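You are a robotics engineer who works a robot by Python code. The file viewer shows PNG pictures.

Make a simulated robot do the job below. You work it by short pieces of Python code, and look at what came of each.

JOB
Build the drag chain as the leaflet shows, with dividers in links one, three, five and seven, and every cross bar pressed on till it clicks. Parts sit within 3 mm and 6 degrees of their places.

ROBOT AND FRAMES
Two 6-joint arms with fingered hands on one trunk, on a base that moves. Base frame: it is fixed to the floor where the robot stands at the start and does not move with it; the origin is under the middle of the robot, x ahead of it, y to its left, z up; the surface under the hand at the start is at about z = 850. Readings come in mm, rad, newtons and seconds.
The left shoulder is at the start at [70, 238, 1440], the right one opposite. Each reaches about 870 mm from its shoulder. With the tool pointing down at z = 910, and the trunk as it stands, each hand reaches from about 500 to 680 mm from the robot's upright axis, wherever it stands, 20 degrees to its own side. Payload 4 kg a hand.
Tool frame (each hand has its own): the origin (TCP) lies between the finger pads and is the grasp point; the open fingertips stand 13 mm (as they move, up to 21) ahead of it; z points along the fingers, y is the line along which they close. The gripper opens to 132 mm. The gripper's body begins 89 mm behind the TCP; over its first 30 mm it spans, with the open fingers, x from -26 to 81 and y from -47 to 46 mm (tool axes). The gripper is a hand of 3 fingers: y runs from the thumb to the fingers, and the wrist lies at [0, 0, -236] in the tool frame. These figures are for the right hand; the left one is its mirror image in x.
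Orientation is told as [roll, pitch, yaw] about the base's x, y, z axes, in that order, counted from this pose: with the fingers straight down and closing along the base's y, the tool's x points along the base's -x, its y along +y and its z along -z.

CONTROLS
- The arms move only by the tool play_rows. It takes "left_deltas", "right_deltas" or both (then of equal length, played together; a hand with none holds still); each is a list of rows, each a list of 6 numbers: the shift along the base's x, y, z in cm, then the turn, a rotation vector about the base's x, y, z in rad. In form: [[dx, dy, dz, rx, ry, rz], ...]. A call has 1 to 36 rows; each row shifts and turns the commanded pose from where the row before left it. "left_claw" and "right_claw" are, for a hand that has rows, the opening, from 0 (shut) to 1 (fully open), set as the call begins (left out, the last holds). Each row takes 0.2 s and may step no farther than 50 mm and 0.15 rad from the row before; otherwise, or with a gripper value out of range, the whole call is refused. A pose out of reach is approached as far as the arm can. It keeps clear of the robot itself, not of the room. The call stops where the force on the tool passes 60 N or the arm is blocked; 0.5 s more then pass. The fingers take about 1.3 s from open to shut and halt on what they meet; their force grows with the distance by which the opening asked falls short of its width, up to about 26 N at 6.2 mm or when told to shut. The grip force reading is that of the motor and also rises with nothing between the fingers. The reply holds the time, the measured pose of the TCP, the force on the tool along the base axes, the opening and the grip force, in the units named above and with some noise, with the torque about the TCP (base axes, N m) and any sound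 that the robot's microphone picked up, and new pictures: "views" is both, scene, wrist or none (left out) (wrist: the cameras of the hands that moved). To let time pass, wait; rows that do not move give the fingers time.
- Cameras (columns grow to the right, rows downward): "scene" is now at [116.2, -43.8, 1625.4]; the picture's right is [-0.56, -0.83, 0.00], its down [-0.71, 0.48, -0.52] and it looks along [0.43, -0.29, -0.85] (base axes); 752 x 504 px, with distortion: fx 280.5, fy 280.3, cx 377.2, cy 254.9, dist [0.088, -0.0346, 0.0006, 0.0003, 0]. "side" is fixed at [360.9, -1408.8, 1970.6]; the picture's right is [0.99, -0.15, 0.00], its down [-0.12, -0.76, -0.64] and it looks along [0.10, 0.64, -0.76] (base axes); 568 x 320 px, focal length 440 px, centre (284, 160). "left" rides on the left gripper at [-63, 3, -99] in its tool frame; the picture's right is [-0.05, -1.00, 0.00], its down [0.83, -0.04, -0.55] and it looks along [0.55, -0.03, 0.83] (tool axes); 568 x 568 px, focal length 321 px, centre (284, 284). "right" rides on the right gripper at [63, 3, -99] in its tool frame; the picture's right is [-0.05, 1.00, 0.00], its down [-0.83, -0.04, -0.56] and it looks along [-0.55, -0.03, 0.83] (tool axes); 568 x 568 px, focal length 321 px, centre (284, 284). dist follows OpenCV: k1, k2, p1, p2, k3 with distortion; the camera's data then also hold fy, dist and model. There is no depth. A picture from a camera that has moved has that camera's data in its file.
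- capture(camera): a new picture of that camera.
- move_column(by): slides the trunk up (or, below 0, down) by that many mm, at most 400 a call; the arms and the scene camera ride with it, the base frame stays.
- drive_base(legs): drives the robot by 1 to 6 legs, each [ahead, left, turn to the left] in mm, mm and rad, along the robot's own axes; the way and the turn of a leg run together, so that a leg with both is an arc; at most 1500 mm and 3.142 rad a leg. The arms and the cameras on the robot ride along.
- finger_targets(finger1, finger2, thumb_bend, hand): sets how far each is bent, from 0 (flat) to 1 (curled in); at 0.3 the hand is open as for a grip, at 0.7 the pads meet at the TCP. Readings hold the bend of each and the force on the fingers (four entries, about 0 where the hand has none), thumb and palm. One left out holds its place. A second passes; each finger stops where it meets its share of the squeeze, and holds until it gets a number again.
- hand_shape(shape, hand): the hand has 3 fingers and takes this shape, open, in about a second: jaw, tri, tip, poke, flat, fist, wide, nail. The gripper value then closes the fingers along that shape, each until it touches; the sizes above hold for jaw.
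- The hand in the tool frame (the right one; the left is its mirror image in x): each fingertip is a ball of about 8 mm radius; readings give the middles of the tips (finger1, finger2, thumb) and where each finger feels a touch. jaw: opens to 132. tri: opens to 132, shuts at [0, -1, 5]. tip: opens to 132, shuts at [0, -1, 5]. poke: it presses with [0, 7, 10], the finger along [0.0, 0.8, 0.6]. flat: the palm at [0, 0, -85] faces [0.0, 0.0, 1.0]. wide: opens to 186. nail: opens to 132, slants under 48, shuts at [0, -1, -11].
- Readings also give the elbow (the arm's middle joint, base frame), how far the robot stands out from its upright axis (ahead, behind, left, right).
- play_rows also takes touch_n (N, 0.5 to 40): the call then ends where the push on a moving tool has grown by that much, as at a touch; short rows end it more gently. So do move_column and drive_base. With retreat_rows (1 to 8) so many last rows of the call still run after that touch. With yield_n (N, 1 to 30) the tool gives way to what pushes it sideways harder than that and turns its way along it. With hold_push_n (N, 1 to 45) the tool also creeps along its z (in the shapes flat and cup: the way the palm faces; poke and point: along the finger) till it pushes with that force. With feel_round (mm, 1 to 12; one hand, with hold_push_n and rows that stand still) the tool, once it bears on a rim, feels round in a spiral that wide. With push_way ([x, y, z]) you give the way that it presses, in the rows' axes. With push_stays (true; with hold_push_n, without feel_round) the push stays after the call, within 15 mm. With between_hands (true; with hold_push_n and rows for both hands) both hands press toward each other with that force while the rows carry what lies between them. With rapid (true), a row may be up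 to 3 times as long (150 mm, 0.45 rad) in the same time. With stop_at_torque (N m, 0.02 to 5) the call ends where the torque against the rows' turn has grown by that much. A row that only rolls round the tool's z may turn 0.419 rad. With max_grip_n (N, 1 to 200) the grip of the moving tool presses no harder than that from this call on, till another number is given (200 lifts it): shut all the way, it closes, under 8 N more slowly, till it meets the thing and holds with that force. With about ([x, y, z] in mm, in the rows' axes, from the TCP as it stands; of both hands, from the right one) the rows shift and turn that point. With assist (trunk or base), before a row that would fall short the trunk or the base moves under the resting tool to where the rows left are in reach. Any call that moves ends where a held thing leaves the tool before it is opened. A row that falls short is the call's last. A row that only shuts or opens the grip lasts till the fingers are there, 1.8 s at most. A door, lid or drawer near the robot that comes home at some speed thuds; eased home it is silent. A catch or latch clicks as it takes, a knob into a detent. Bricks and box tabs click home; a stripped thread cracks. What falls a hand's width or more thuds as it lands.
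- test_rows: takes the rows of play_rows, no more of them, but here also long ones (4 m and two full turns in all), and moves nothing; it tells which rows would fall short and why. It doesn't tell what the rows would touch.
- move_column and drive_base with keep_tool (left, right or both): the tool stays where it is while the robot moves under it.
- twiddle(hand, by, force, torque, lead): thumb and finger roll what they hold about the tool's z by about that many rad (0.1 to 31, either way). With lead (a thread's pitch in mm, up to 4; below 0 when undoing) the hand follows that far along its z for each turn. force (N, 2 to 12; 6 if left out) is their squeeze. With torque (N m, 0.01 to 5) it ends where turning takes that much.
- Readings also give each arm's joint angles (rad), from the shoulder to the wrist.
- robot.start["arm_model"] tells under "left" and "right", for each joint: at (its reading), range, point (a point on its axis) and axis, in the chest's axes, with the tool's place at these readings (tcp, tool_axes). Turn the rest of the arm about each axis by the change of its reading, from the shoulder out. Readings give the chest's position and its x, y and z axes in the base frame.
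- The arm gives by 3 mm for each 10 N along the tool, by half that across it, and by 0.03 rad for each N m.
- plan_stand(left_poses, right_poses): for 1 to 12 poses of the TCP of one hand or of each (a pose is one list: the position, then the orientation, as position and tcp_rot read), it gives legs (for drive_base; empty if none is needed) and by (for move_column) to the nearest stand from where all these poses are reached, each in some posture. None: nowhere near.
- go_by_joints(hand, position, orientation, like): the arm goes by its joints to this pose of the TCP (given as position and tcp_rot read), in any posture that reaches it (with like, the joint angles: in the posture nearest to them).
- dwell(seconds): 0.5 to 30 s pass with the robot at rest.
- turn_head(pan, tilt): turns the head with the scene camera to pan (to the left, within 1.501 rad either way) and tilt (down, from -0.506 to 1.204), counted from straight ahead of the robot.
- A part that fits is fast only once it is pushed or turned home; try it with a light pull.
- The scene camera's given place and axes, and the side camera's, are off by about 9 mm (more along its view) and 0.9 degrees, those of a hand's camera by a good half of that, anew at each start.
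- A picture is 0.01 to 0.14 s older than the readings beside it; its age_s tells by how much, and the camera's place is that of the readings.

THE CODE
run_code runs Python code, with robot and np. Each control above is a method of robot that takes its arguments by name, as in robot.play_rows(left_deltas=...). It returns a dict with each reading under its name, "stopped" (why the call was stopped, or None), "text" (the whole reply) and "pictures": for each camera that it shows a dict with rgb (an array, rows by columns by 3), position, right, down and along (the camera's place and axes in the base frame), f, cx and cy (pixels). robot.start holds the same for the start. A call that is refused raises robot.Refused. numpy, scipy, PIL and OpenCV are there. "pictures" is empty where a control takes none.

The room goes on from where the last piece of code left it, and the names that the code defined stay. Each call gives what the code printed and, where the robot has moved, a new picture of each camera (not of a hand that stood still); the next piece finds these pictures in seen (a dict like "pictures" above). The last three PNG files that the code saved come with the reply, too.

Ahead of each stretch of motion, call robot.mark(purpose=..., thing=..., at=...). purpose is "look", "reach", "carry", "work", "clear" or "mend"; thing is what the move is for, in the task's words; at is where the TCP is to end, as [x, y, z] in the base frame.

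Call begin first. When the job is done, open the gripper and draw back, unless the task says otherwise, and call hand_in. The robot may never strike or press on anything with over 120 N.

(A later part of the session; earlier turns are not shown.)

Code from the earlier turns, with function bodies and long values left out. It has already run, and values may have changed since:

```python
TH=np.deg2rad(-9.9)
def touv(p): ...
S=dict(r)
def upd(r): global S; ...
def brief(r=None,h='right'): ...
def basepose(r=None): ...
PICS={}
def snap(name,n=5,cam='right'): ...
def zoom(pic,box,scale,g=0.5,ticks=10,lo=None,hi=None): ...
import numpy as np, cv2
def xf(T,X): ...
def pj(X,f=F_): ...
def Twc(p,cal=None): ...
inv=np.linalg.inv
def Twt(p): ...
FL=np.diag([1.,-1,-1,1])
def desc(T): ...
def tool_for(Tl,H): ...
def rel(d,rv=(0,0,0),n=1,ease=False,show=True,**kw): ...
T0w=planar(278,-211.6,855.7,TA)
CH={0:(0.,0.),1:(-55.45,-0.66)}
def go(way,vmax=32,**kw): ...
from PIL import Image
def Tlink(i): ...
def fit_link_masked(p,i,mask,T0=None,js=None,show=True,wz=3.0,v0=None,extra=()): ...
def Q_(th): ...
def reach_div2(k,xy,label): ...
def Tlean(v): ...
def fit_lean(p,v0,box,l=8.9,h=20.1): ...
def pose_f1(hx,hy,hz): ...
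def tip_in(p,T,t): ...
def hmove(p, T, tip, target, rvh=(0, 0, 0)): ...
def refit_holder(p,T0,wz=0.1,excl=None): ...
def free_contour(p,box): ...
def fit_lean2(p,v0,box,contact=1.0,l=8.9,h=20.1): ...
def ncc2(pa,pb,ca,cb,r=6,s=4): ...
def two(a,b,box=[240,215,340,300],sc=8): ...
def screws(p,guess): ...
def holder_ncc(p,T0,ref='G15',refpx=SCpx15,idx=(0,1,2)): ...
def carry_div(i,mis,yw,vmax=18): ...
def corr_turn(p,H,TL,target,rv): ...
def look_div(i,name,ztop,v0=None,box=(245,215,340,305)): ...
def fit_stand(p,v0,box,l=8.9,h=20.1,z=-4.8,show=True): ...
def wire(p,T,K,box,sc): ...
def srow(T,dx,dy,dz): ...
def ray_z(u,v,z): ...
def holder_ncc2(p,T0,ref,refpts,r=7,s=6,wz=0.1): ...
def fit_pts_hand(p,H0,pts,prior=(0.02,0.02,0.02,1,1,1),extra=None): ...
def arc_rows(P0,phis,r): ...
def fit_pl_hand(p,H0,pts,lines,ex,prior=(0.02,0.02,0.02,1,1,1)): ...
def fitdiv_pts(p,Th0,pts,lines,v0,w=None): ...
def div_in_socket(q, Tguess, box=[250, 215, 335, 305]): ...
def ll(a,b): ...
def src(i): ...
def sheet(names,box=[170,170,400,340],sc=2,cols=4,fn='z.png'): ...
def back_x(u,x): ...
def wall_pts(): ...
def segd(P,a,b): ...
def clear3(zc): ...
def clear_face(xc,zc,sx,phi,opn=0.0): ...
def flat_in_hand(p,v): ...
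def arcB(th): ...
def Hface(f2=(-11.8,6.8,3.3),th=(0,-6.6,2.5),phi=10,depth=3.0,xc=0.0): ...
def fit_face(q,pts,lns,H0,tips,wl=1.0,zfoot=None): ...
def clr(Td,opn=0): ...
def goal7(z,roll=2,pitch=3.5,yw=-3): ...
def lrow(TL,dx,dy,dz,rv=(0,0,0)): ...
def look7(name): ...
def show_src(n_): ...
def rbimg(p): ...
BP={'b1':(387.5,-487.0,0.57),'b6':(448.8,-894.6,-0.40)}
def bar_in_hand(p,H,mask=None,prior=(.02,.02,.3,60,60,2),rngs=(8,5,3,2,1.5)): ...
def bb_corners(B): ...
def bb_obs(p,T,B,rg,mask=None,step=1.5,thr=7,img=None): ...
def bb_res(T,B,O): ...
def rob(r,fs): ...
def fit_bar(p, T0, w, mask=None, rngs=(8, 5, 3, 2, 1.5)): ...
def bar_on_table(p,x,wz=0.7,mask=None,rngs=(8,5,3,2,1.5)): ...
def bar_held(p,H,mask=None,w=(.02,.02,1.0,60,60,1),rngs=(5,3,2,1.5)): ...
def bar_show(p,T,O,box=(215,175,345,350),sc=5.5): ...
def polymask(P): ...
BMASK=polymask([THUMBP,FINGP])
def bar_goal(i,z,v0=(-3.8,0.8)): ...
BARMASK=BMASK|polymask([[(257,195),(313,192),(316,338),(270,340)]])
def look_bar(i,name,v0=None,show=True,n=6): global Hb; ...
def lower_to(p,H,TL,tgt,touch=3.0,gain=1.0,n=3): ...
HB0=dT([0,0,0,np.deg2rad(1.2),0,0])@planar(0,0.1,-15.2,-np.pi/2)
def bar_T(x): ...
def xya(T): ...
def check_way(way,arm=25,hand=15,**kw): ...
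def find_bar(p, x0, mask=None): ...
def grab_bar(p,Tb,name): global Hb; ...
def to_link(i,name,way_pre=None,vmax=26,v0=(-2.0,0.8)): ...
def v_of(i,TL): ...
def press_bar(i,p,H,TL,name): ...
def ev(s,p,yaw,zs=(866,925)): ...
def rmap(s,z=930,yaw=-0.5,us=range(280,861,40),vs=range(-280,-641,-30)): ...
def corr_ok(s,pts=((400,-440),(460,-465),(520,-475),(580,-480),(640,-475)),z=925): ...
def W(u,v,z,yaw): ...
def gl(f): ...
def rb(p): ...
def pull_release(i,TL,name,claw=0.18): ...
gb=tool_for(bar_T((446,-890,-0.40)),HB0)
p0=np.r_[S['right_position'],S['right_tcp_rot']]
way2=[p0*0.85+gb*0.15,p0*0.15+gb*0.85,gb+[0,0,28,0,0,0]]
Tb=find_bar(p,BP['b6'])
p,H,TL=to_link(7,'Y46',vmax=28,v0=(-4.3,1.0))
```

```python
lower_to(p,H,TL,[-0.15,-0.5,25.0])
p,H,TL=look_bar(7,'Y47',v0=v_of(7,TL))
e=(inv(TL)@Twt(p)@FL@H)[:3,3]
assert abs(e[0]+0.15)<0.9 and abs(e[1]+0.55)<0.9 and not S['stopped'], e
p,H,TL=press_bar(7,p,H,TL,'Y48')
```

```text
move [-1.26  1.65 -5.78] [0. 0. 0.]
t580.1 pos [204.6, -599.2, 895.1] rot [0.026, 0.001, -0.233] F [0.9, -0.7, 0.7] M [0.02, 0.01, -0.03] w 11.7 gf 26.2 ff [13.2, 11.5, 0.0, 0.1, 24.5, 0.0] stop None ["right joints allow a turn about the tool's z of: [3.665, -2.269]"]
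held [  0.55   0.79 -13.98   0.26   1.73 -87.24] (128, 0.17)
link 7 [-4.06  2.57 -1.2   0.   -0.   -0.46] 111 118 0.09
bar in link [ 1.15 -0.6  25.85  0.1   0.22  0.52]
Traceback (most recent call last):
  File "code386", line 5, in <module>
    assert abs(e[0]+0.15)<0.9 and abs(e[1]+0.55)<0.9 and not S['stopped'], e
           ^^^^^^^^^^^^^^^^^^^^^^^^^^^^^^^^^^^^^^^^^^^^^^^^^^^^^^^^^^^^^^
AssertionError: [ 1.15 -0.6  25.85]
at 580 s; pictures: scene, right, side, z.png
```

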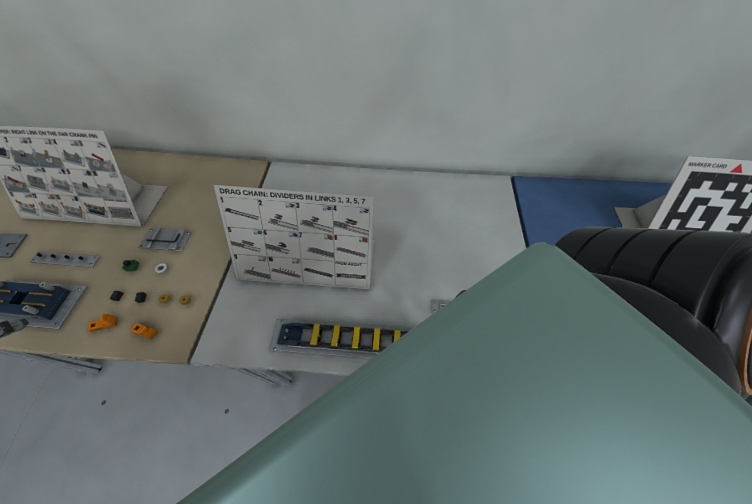

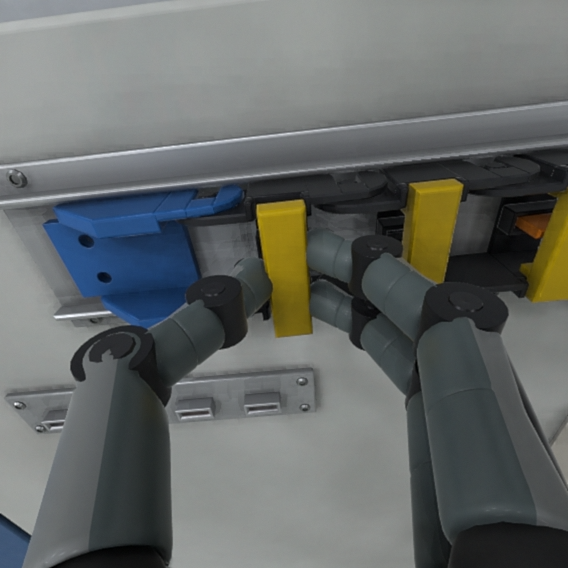

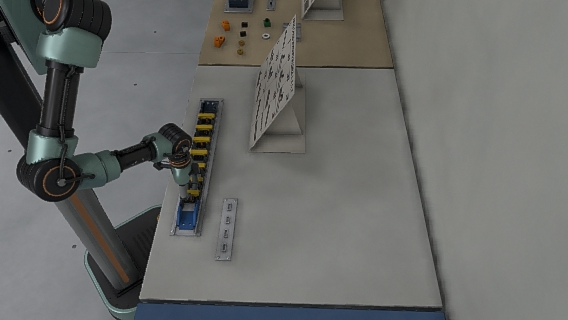

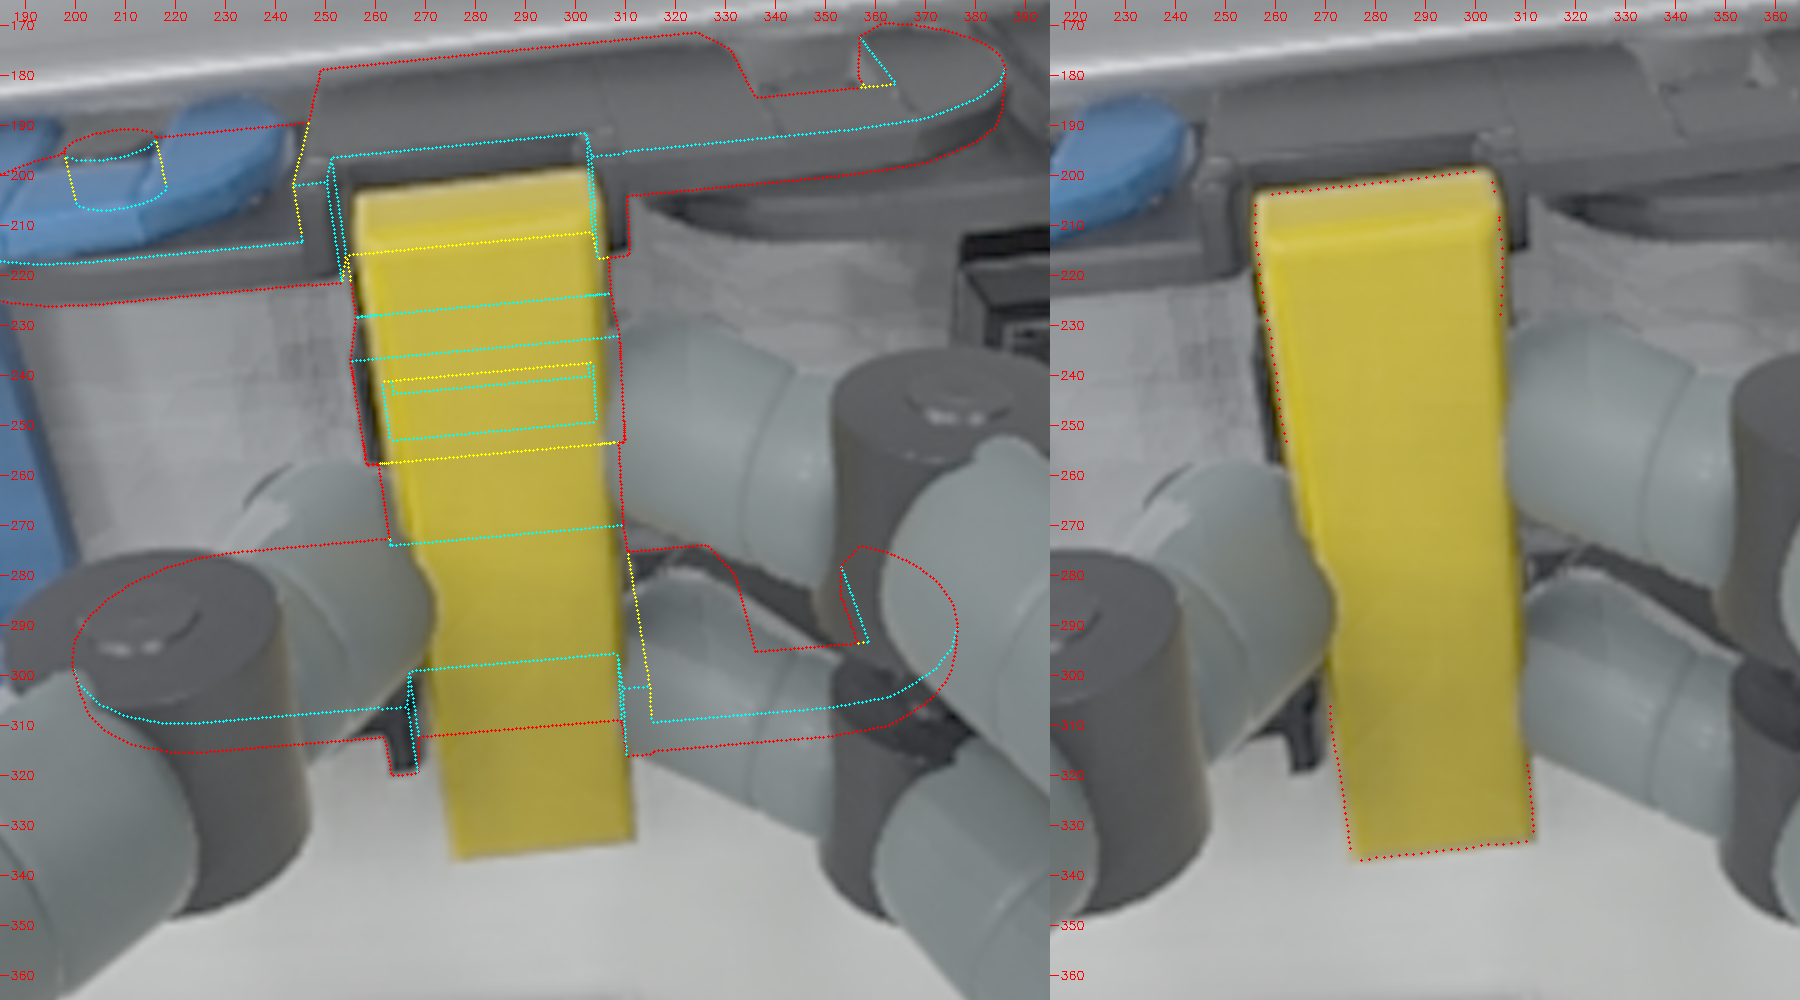

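```python
upd(robot.play_rows(right_deltas=[lrow(TL,-1.1,0,-0.8)],touch_n=3)); brief()
p,H,TL=look_bar(7,'Y48',v0=v_of(7,TL))
e=(inv(TL)@Twt(p)@FL@H)[:3,3]
assert abs(e[0]+0.15)<0.9 and abs(e[1]+0.55)<0.9 and not S['stopped'], e
p,H,TL=press_bar(7,p,H,TL,'Y49')
```

```text
t580.7 pos [204.1, -601.1, 894.5] rot [0.026, 0.001, -0.233] F [0.1, -0.3, -1.1] M [-0.01, -0.01, -0.01] w 11.7 gf 25.7 ff [13.2, 11.5, 0.0, 0.0, 24.6, 0.0] stop None ["right joints allow a turn about the tool's z of: [3.665, -2.269]"]
held [  0.58   0.82 -13.94   0.29   1.73 -87.36] (130, 0.19)
link 7 [-3.93  1.28 -0.43  0.    0.   -0.63] 115 121 0.14
bar in link [ 0.25 -0.34 25.56  0.19  0.2   0.49]
t583.1 pos [203.6, -599.8, 886.8] rot [0.028, 0.0, -0.235] F [0.5, 0.2, 3.8] M [0.06, 0.01, 0.01] w 12.4 gf 25.5 ff [13.6, 12.6, 0.0, 0.0, 26.4, 0.1] stop stopped in row 8 (right hand): the force on the tool changed by as much as was asked; the commanded pose now lies on the row's line, as far along as the tool got ["right joints allow a turn about the tool's z of: [3.665, -2.269]", 'heard: snap', "stopped in row 8 (right hand): the force on the tool changed by as much as was asked; the commanded pose now lies on the row's line, as far along as the tool got"]
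HEARD snap [[11.8, 6.9, 5.4], [-12.8, 7.9, 3.6], [-0.3, -8.5, 2.4]]
held [  0.42   1.31 -13.73   0.15   1.63 -87.54] (130, 0.1)
link 7 [-4.27  1.23  0.34  0.    0.01 -0.37] 153 154 0.13
bar in link [-0.24 -0.96 17.46 -0.02  0.08  0.14]
at 583 s; pictures: scene, right, side, z.png
```

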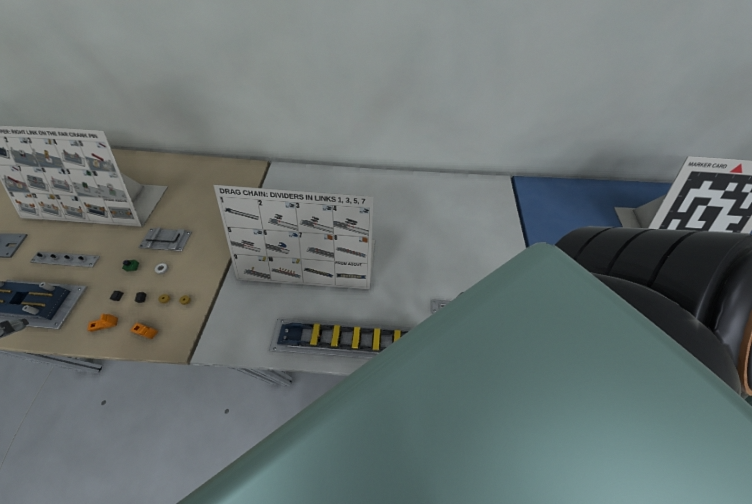

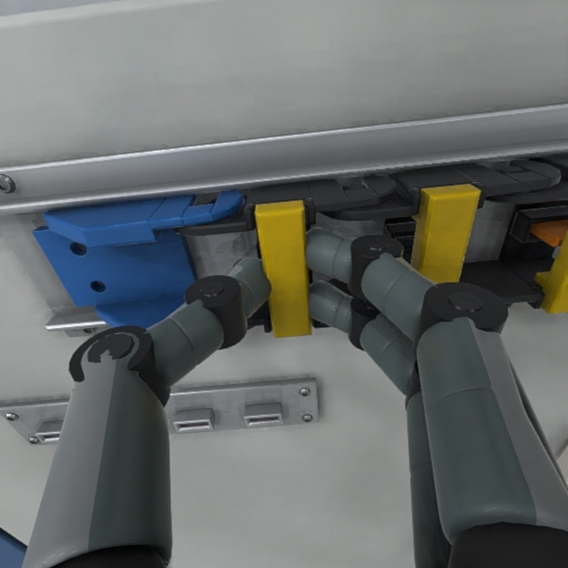

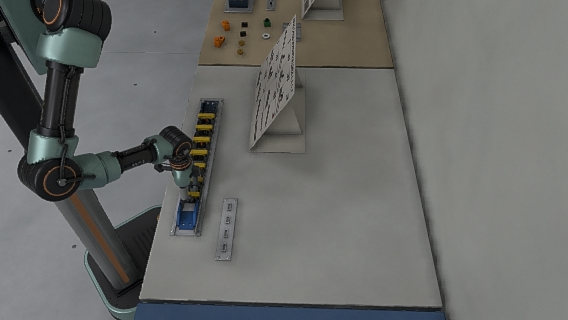

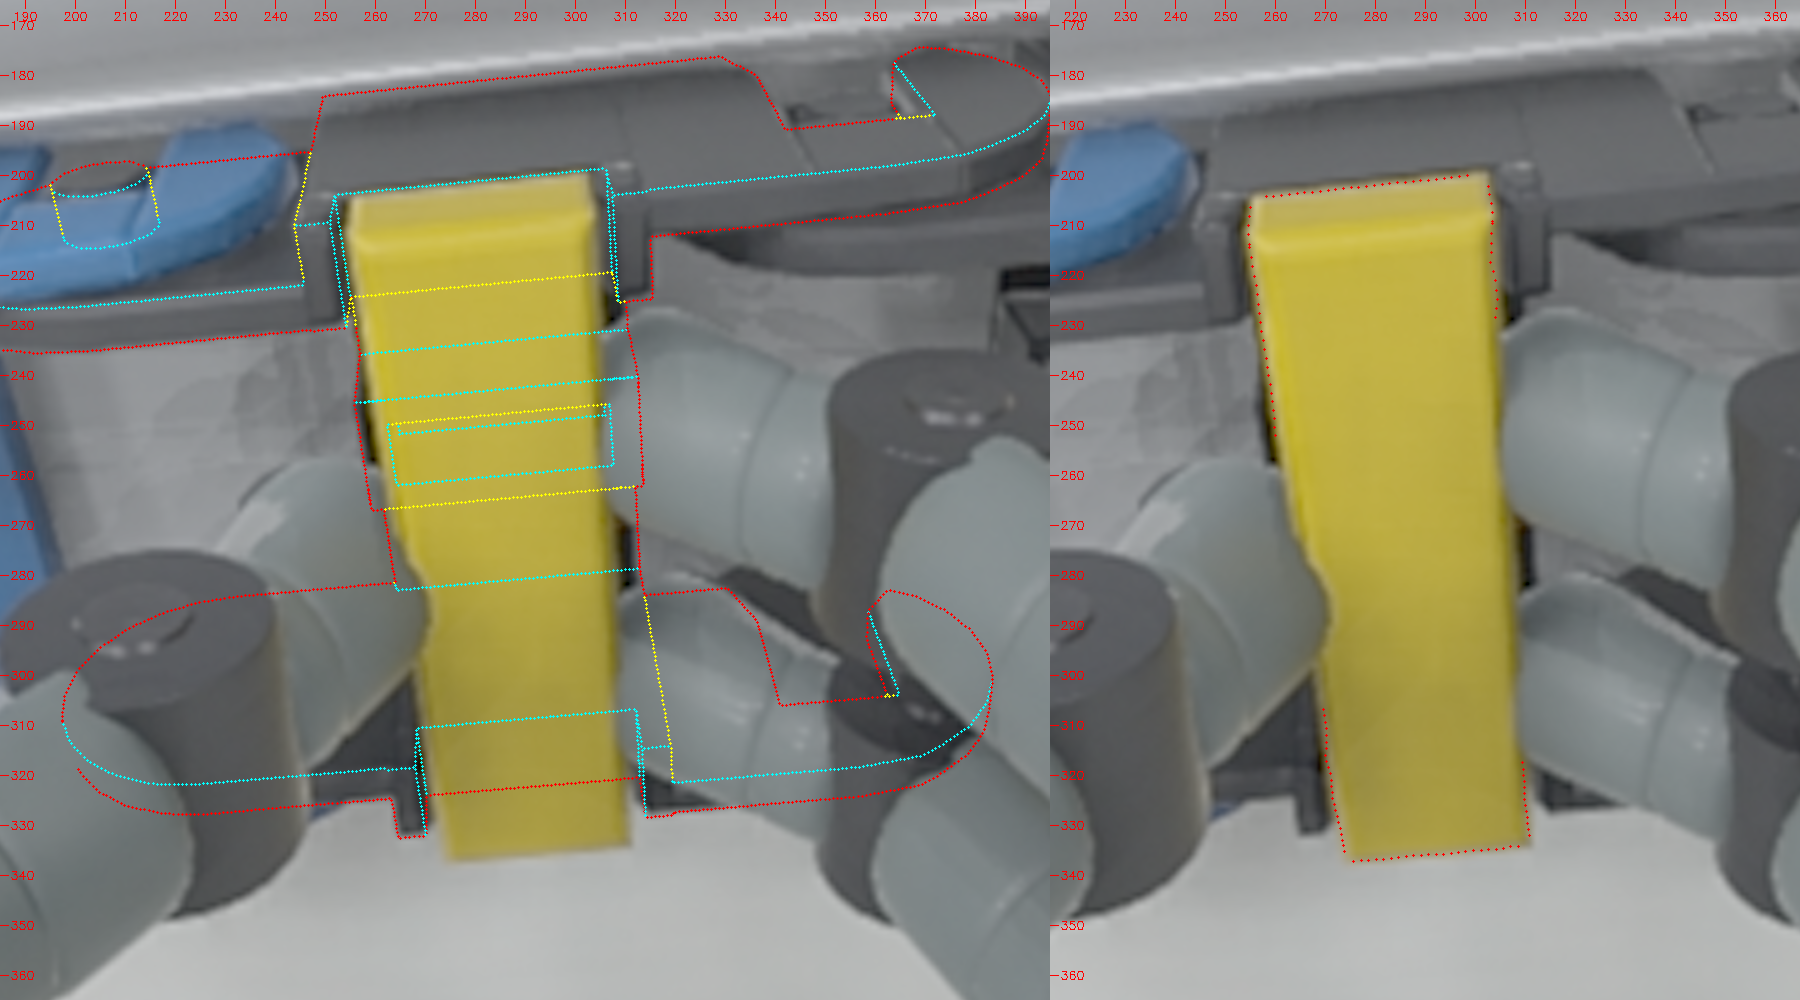

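```python
pull_release(7,TL,('Y49','Y50'))
p=snap('Y51',6)
TLc=fit_link_masked(p,7,BARMASK,wz=0.5,v0=v_of(7,TL))
Hc,O=bar_held(p,H,BMASK,w=(.02,.02,0.7,60,60,1)); print('bar in link',desc(inv(TLc)@Twt(p)@FL@Hc))
show_src('Tlink'); show_src('fit_link_masked')
for i in range(0,9): print(i,desc(Tlink(i)))
```

```text
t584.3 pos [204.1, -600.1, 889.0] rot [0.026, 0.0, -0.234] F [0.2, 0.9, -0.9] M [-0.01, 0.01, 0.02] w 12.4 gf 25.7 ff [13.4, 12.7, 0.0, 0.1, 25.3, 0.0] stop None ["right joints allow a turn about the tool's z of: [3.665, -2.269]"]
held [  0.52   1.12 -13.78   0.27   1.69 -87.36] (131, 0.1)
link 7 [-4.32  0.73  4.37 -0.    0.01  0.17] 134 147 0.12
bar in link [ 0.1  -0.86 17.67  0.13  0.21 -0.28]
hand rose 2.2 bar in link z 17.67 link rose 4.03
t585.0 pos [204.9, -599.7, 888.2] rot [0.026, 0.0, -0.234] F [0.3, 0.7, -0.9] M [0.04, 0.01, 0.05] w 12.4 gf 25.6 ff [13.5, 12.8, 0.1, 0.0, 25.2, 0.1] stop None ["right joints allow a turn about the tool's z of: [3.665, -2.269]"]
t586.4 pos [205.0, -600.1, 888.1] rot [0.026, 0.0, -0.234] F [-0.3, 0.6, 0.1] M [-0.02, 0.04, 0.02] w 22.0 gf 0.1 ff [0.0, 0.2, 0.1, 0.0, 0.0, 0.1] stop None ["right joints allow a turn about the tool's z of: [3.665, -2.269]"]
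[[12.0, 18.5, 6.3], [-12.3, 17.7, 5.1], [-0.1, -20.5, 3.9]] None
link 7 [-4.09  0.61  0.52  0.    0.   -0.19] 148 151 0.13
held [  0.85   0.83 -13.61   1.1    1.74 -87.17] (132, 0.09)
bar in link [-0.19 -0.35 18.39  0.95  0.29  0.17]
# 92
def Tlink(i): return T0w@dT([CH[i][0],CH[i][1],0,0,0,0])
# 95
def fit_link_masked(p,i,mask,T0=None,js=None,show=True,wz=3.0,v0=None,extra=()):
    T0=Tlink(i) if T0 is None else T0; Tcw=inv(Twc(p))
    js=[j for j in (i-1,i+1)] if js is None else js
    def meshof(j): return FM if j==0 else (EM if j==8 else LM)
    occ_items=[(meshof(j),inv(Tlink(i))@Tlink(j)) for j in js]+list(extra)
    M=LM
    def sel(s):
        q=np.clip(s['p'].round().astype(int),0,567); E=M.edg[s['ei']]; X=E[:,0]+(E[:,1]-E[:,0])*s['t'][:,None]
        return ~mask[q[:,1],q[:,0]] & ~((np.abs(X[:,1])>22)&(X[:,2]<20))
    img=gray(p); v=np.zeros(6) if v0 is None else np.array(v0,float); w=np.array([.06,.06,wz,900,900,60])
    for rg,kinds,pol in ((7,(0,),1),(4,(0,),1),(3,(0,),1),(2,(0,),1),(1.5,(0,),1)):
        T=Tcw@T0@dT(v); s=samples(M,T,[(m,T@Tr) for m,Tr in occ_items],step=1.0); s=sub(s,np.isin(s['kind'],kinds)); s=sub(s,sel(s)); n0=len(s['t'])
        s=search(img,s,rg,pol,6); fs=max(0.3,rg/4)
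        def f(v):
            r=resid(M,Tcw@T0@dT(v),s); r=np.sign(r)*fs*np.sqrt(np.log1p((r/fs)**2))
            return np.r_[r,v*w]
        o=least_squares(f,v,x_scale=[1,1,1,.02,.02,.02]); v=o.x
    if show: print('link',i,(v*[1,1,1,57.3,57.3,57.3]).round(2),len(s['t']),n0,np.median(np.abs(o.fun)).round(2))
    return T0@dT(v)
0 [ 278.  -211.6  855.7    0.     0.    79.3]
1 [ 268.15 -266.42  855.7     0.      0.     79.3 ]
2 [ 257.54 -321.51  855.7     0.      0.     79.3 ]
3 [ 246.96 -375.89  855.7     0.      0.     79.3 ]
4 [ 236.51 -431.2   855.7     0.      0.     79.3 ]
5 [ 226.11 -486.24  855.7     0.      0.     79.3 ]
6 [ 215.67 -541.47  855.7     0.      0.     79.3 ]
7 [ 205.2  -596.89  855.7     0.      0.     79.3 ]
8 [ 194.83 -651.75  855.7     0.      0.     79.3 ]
at 586 s; pictures: scene, right, side, y.png
```

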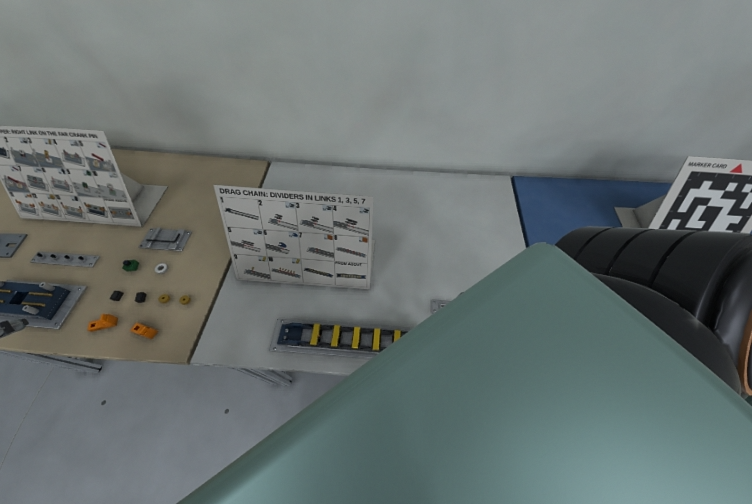

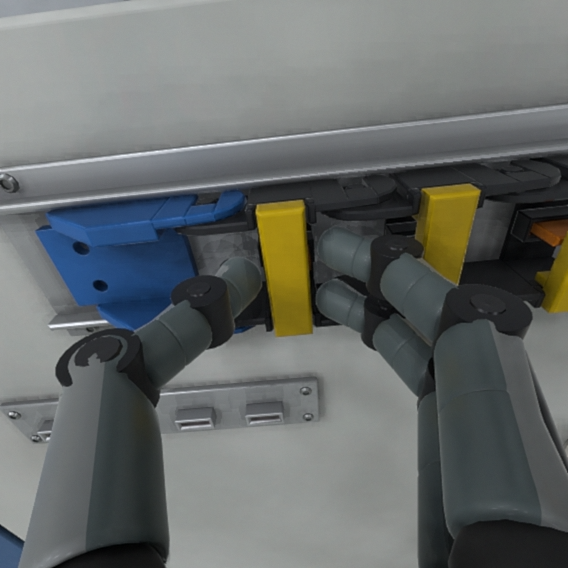

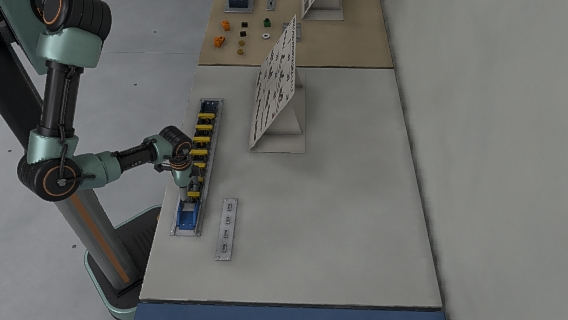

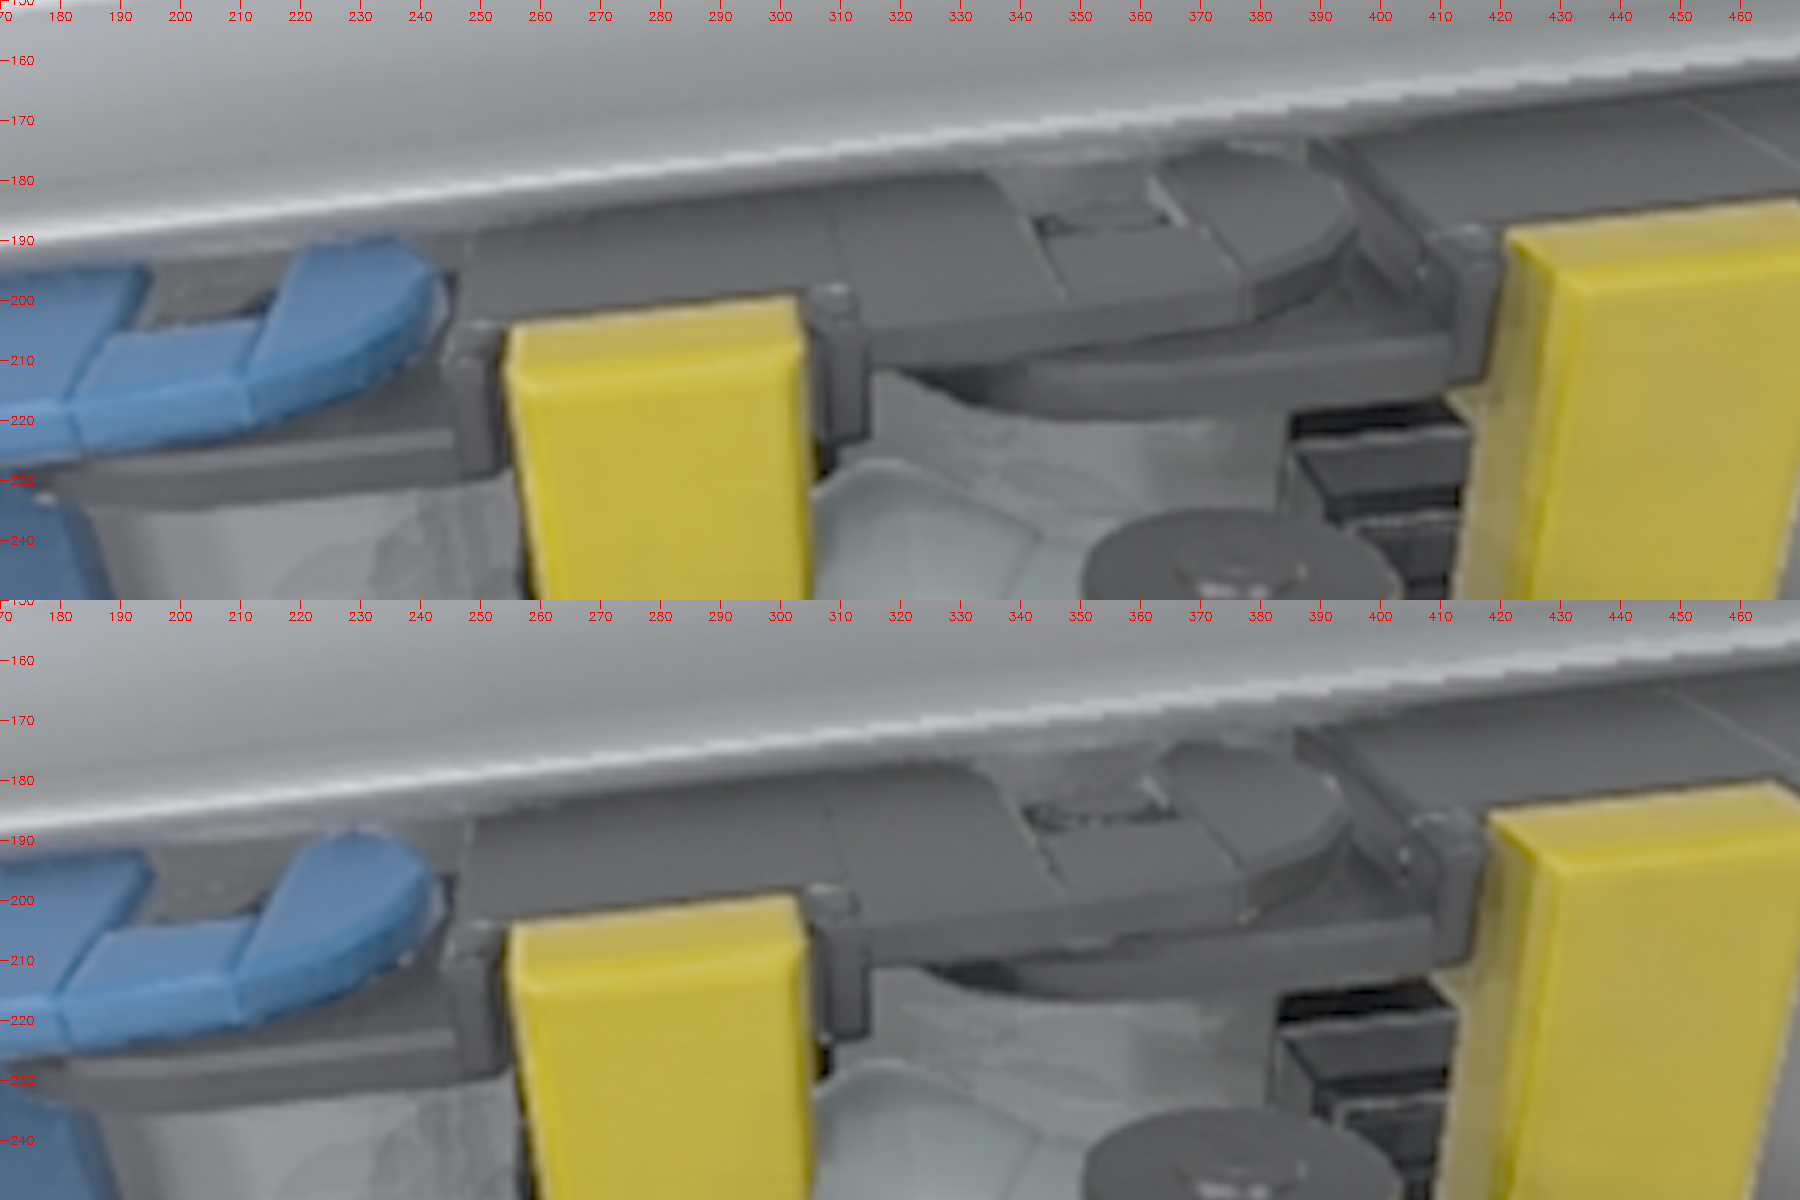

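```python
for k,q_ in PICS.items():
    s_=q_.get('S')
    if s_ and 'right_position' in s_:
        P=np.array(s_['right_position']); u_=touv(P)
        if abs(u_[0]-312)<45 and s_['clock']<260 or (abs(u_[0]-312)<45 and s_['clock']>440):
            b=basepose(s_); print(k,round(s_['clock']),u_.round(),P[2],np.round(s_['right_tcp_rot'],2),round(np.rad2deg(b[2]-TH)),s_['right_grip_width'])
print(CH)
```

```text
R1 2 [ 286. -360.] 1132.1 [0.   0.   0.17] 20 132.1
T1h 16 [ 310. -214.] 918.3 [ 0.   -0.01 -1.76] 28 50.1
T1i 17 [ 308. -209.] 912.9 [ 0.01 -0.01 -1.76] 28 50.1
T1j 20 [ 310. -210.] 880.2 [ 0.   -0.01 -1.76] 28 49.9
T1k 20 [ 309. -211.] 879.5 [ 0.01 -0.01 -1.76] 28 49.9
T1l 21 [ 310. -211.] 877.2 [ 0.   -0.   -1.76] 28 55.6
T2h 40 [ 308. -267.] 919.0 [ 0.01 -0.01 -1.76] 30 49.8
T2i 41 [ 311. -270.] 910.8 [ 0.01 -0.01 -1.76] 30 49.8
T2j 44 [ 312. -269.] 879.4 [ 0.01 -0.01 -1.77] 30 49.8
T2l 45 [ 311. -268.] 879.2 [ 0.02 -0.   -1.77] 30 87.9
F1 209 [ 337. -407.] 917.6 [ 0.23  0.09 -0.67] 26 7.1
T3h 65 [ 309. -323.] 915.8 [0.02 0.01 1.38] 31 49.9
T3i 66 [ 306. -324.] 909.8 [0.02 0.01 1.38] 31 49.9
T3j 68 [ 305. -324.] 878.1 [0.01 0.01 1.38] 31 50.1
T3l 70 [ 305. -324.] 877.9 [0.02 0.01 1.38] 31 87.9
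T4h 83 [ 310. -377.] 917.8 [-0.01  0.   -1.75] 31 50.4
T4i 84 [ 308. -381.] 912.4 [ 0.01 -0.01 -1.74] 31 50.4
T4j 86 [ 308. -383.] 881.0 [ 0.01 -0.01 -1.74] 31 50.4
T4l 88 [ 308. -383.] 880.8 [ 0.01 -0.01 -1.74] 31 86.6
T5h 112 [ 305. -437.] 918.6 [-0.06  0.   -1.75] 30 50.2
T5h2 112 [ 305. -437.] 918.6 [-0.06  0.   -1.75] 30 50.2
T5i 112 [ 305. -438.] 910.3 [-0.06  0.   -1.74] 30 50.2
T5j 115 [ 306. -438.] 878.9 [-0.06  0.   -1.74] 30 50.2
T5l 116 [ 306. -438.] 878.5 [-0.06  0.   -1.74] 30 76.9
T6h 135 [ 306. -495.] 915.2 [ 0.   -0.01 -1.75] 10 50.6
T6i 135 [ 305. -493.] 909.0 [ 0.01 -0.02 -1.75] 10 50.6
T6j 138 [ 304. -496.] 877.0 [ 0.01 -0.02 -1.75] 10 50.9
T6l 139 [ 304. -496.] 876.8 [ 0.01 -0.02 -1.75] 10 77.3
T7h 151 [ 304. -545.] 919.4 [ 0.01 -0.   -1.76] 10 50.9
T7i 152 [ 304. -553.] 911.2 [ 0.02 -0.01 -1.76] 10 50.9
T7j 154 [ 303. -553.] 879.4 [ 0.01  0.   -1.75] 10 50.9
T7l 156 [ 302. -553.] 878.8 [ 0.02 -0.   -1.75] 10 76.8
T8h 169 [ 303. -611.] 916.7 [ 0.    0.   -1.75] 10 50.5
T8i 170 [ 301. -615.] 910.1 [ 0.01  0.01 -1.74] 10 50.5
T8j 173 [ 302. -614.] 878.5 [ 0.01  0.01 -1.74] 10 50.5
T8l 174 [ 302. -614.] 878.0 [ 0.01  0.01 -1.74] 10 77.1
V0h 193 [ 312. -226.] 900.3 [ 0.14  0.07 -0.64] 26 15.0
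V0i 194 [ 312. -227.] 888.7 [ 0.13  0.08 -0.64] 26 15.0
V0j 196 [ 312. -227.] 878.3 [ 0.13  0.07 -0.64] 26 15.0
V0k 197 [ 313. -226.] 876.4 [ 0.14  0.07 -0.64] 26 30.7
V0l 198 [ 310. -225.] 905.4 [ 0.14  0.07 -0.64] 26 31.2
N32 440 [ 299. -554.] 885.5 [ 0.13  0.03 -1.03] 26 70.2
N33 442 [ 297. -554.] 882.1 [ 0.14  0.03 -1.03] 26 69.7
N34 443 [ 300. -553.] 883.0 [ 0.13  0.02 -1.03] 26 73.6
N35 445 [ 297. -553.] 885.8 [ 0.13  0.03 -1.03] 26 73.5
Y3 457 [ 310. -219.] 904.7 [ 0.02 -0.   -0.2 ] 26 11.6
Y4 458 [ 310. -220.] 897.7 [ 0.02 -0.   -0.2 ] 26 11.6
Y5 458 [ 309. -219.] 895.1 [ 0.02 -0.   -0.2 ] 26 11.6
Y6 460 [ 309. -218.] 887.6 [ 0.02 -0.   -0.2 ] 26 11.5
Y7 462 [ 310. -218.] 887.4 [ 0.02 -0.   -0.2 ] 26 11.6
Y8 463 [ 311. -217.] 889.4 [ 0.02 -0.   -0.2 ] 26 11.6
Y9 466 [ 309. -218.] 933.4 [ 0.02 -0.   -0.2 ] 26 30.0
Y10 468 [311. -65.] 933.3 [ 0.02 -0.    0.33] 56 30.0
Y13 476 [ 307. -275.] 901.0 [ 0.03 -0.   -0.18] 56 12.7
Y14 478 [ 308. -274.] 894.3 [ 0.03 -0.   -0.18] 56 12.7
Y15 480 [ 308. -275.] 886.8 [ 0.03 -0.   -0.18] 56 12.7
Y16 481 [ 308. -274.] 888.0 [ 0.03 -0.   -0.18] 56 12.6
Y19 499 [ 308. -331.] 903.1 [ 0.03  0.   -0.15] 64 11.6
Y20 500 [ 307. -330.] 895.6 [ 0.03  0.   -0.16] 64 11.8
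Y21 502 [ 307. -330.] 888.1 [ 0.03 -0.   -0.16] 64 12.0
Y22 503 [ 307. -329.] 887.2 [ 0.03 -0.   -0.16] 64 12.3
Y23 505 [ 306. -329.] 884.8 [ 0.03  0.   -0.16] 64 22.5
Y26 518 [ 306. -386.] 901.1 [ 0.04 -0.   -0.19] 64 12.5
Y27 520 [ 305. -387.] 896.2 [ 0.04 -0.   -0.19] 64 12.5
Y28 522 [ 304. -387.] 886.2 [ 0.04 -0.   -0.19] 64 13.1
Y29 522 [ 305. -388.] 888.3 [ 0.04  0.   -0.19] 64 12.7
Y32 536 [ 306. -443.] 900.8 [ 0.03  0.01 -0.21] 64 12.0
Y33 537 [ 308. -444.] 895.6 [ 0.03  0.01 -0.21] 64 12.0
Y34 539 [ 305. -442.] 886.7 [ 0.03  0.01 -0.21] 64 12.3
Y35 541 [ 306. -443.] 890.4 [ 0.03  0.01 -0.21] 64 11.6
Y36 543 [ 304. -443.] 888.4 [ 0.03  0.01 -0.21] 64 23.3
Y39 560 [ 302. -499.] 904.0 [ 0.03 -0.   -0.23] 39 12.2
Y40 562 [ 307. -501.] 893.5 [ 0.03  0.01 -0.21] 39 12.3
Y41 564 [ 304. -500.] 890.1 [ 0.03  0.01 -0.21] 39 12.5
Y42 564 [ 305. -500.] 890.7 [ 0.03  0.01 -0.21] 39 12.5
Y43 566 [ 307. -501.] 888.9 [ 0.03  0.01 -0.21] 39 22.1
Y46 579 [ 305. -558.] 900.7 [ 0.03  0.   -0.23] 39 11.7
Y47 580 [ 305. -555.] 895.1 [ 0.03  0.   -0.23] 39 11.7
Y48 581 [ 304. -557.] 894.5 [ 0.03  0.   -0.23] 39 11.7
Y49 583 [ 304. -556.] 886.8 [ 0.03  0.   -0.24] 39 12.4
Y50 584 [ 304. -556.] 889.0 [ 0.03  0.   -0.23] 39 12.4
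Y51 586 [ 305. -556.] 888.1 [ 0.03  0.   -0.23] 39 22.0
{0: (0.0, 0.0), 1: (-55.7, -0.5), 2: (-111.8, -0.3), 3: (-167.2, 0.0), 4: (-223.48999999999998, 0.0), 5: (-279.5, 0.0), 6: (-335.71, 0.0), 7: (-392.10999999999996, 0.0), 8: (-447.93999999999994, 0.0)}
at 586 s; pictures: none, as the robot has not moved
```

```python
def topview(p,x0,x1,y0,y1,z,sc=6,T=None):
    T=T0w if T is None else T
    xs=np.arange(x0,x1,1/sc); ys=np.arange(y1,y0,-1/sc); X,Y=np.meshgrid(xs,ys)
    P=np.c_[X.ravel(),Y.ravel(),np.full(X.size,z)]; px=pj(xf(inv(Twc(p))@T,P)).astype(np.float32)
    im=cv2.remap(np.array(p.get('f32',p['rgb']),np.float32),px[:,0].reshape(X.shape),px[:,1].reshape(X.shape),cv2.INTER_CUBIC)
    im=np.ascontiguousarray(np.clip(255*(np.clip(im,0,255)/255)**0.75,0,255).astype(np.uint8))
    for x in range(int(np.ceil(x0/10))*10,int(x1),10):
        cv2.line(im,(int((x-x0)*sc),0),(int((x-x0)*sc),8),(255,0,0),1); cv2.putText(im,str(x),(int((x-x0)*sc)-15,20),0,0.35,(255,0,0),1)
    return im
Image.fromarray(np.hstack([PICS[k]['f32'] for k in ['T8l','T8h','Y46']]).astype(np.uint8)).save('y.png')
Image.fromarray(np.vstack([topview(PICS[k],-560,-360,-55,55,0,sc=5) for k in ['T8l','Y46']])).save('z.png')
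```

```text
at 586 s; pictures: y.png, z.png
```

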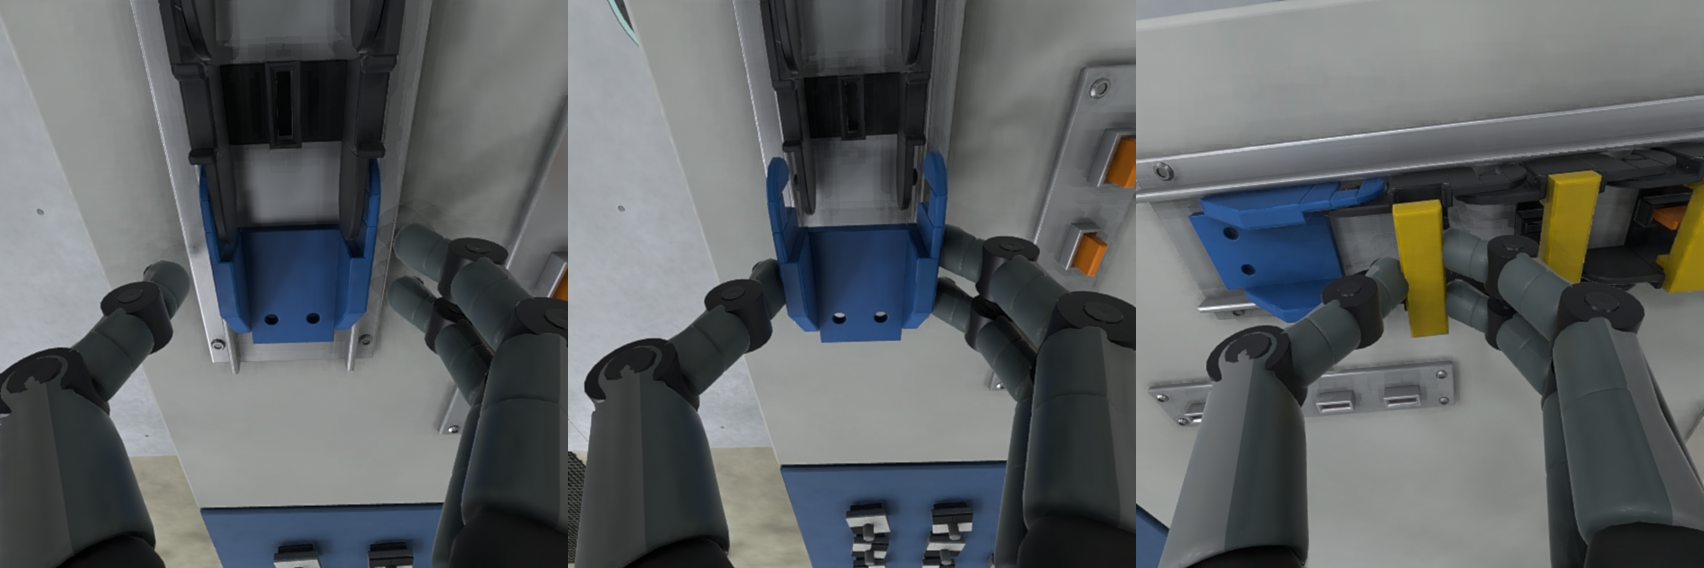

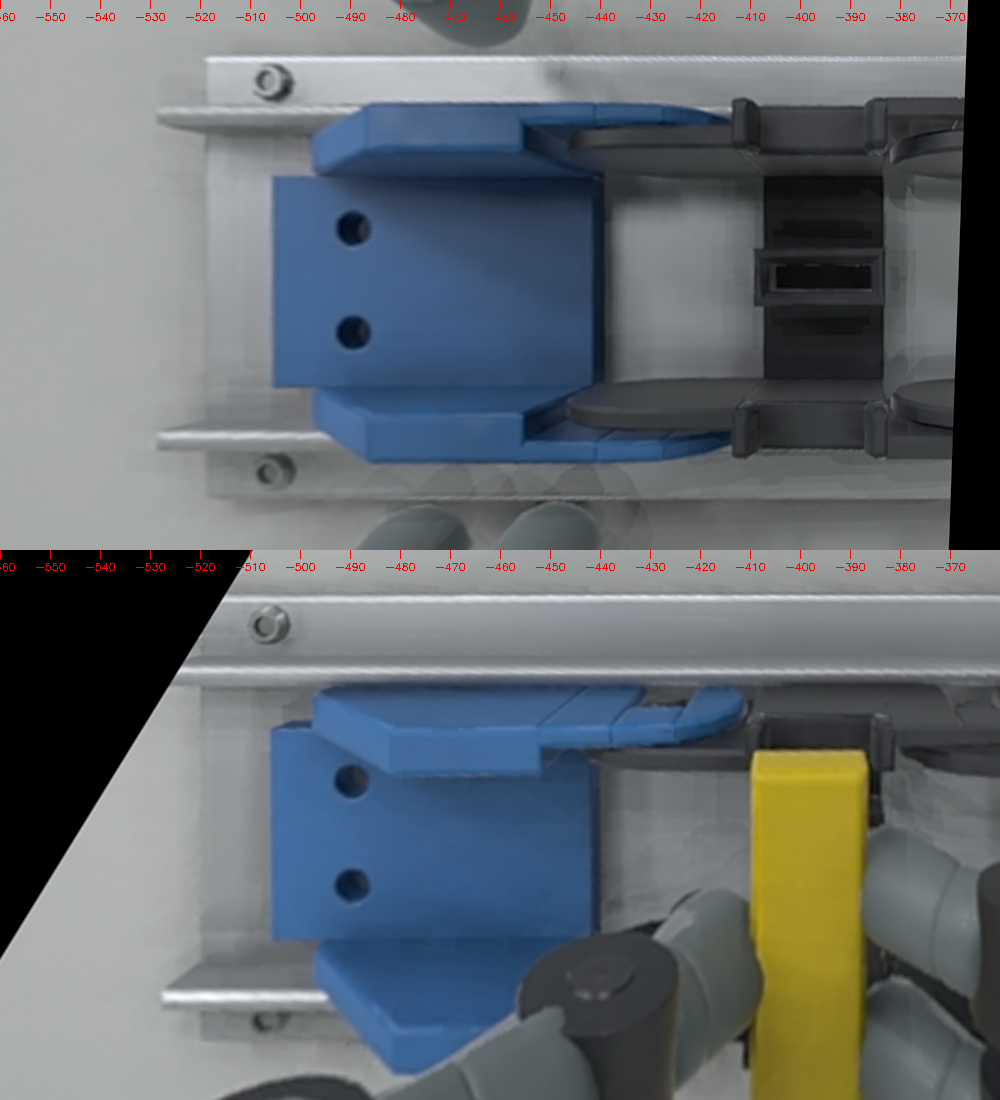

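```python
Image.fromarray(np.vstack([topview(PICS[k],-90,110,-55,55,0,sc=5) for k in ['Y9','Y3']])).save('z.png')
# the leaflet's view from above, as the hand camera saw it close by
cands=[k for k in ['Y4','Y6','Y8','Y13','Y15','Y20','Y21','Y23']]
Image.fromarray(np.vstack([zoom(PICS[k],[100,440,568,568],3.5) for k in ['Y15','Y23']]).astype(np.uint8)).save('y.png')
```

```text
at 586 s; pictures: z.png, y.png
```

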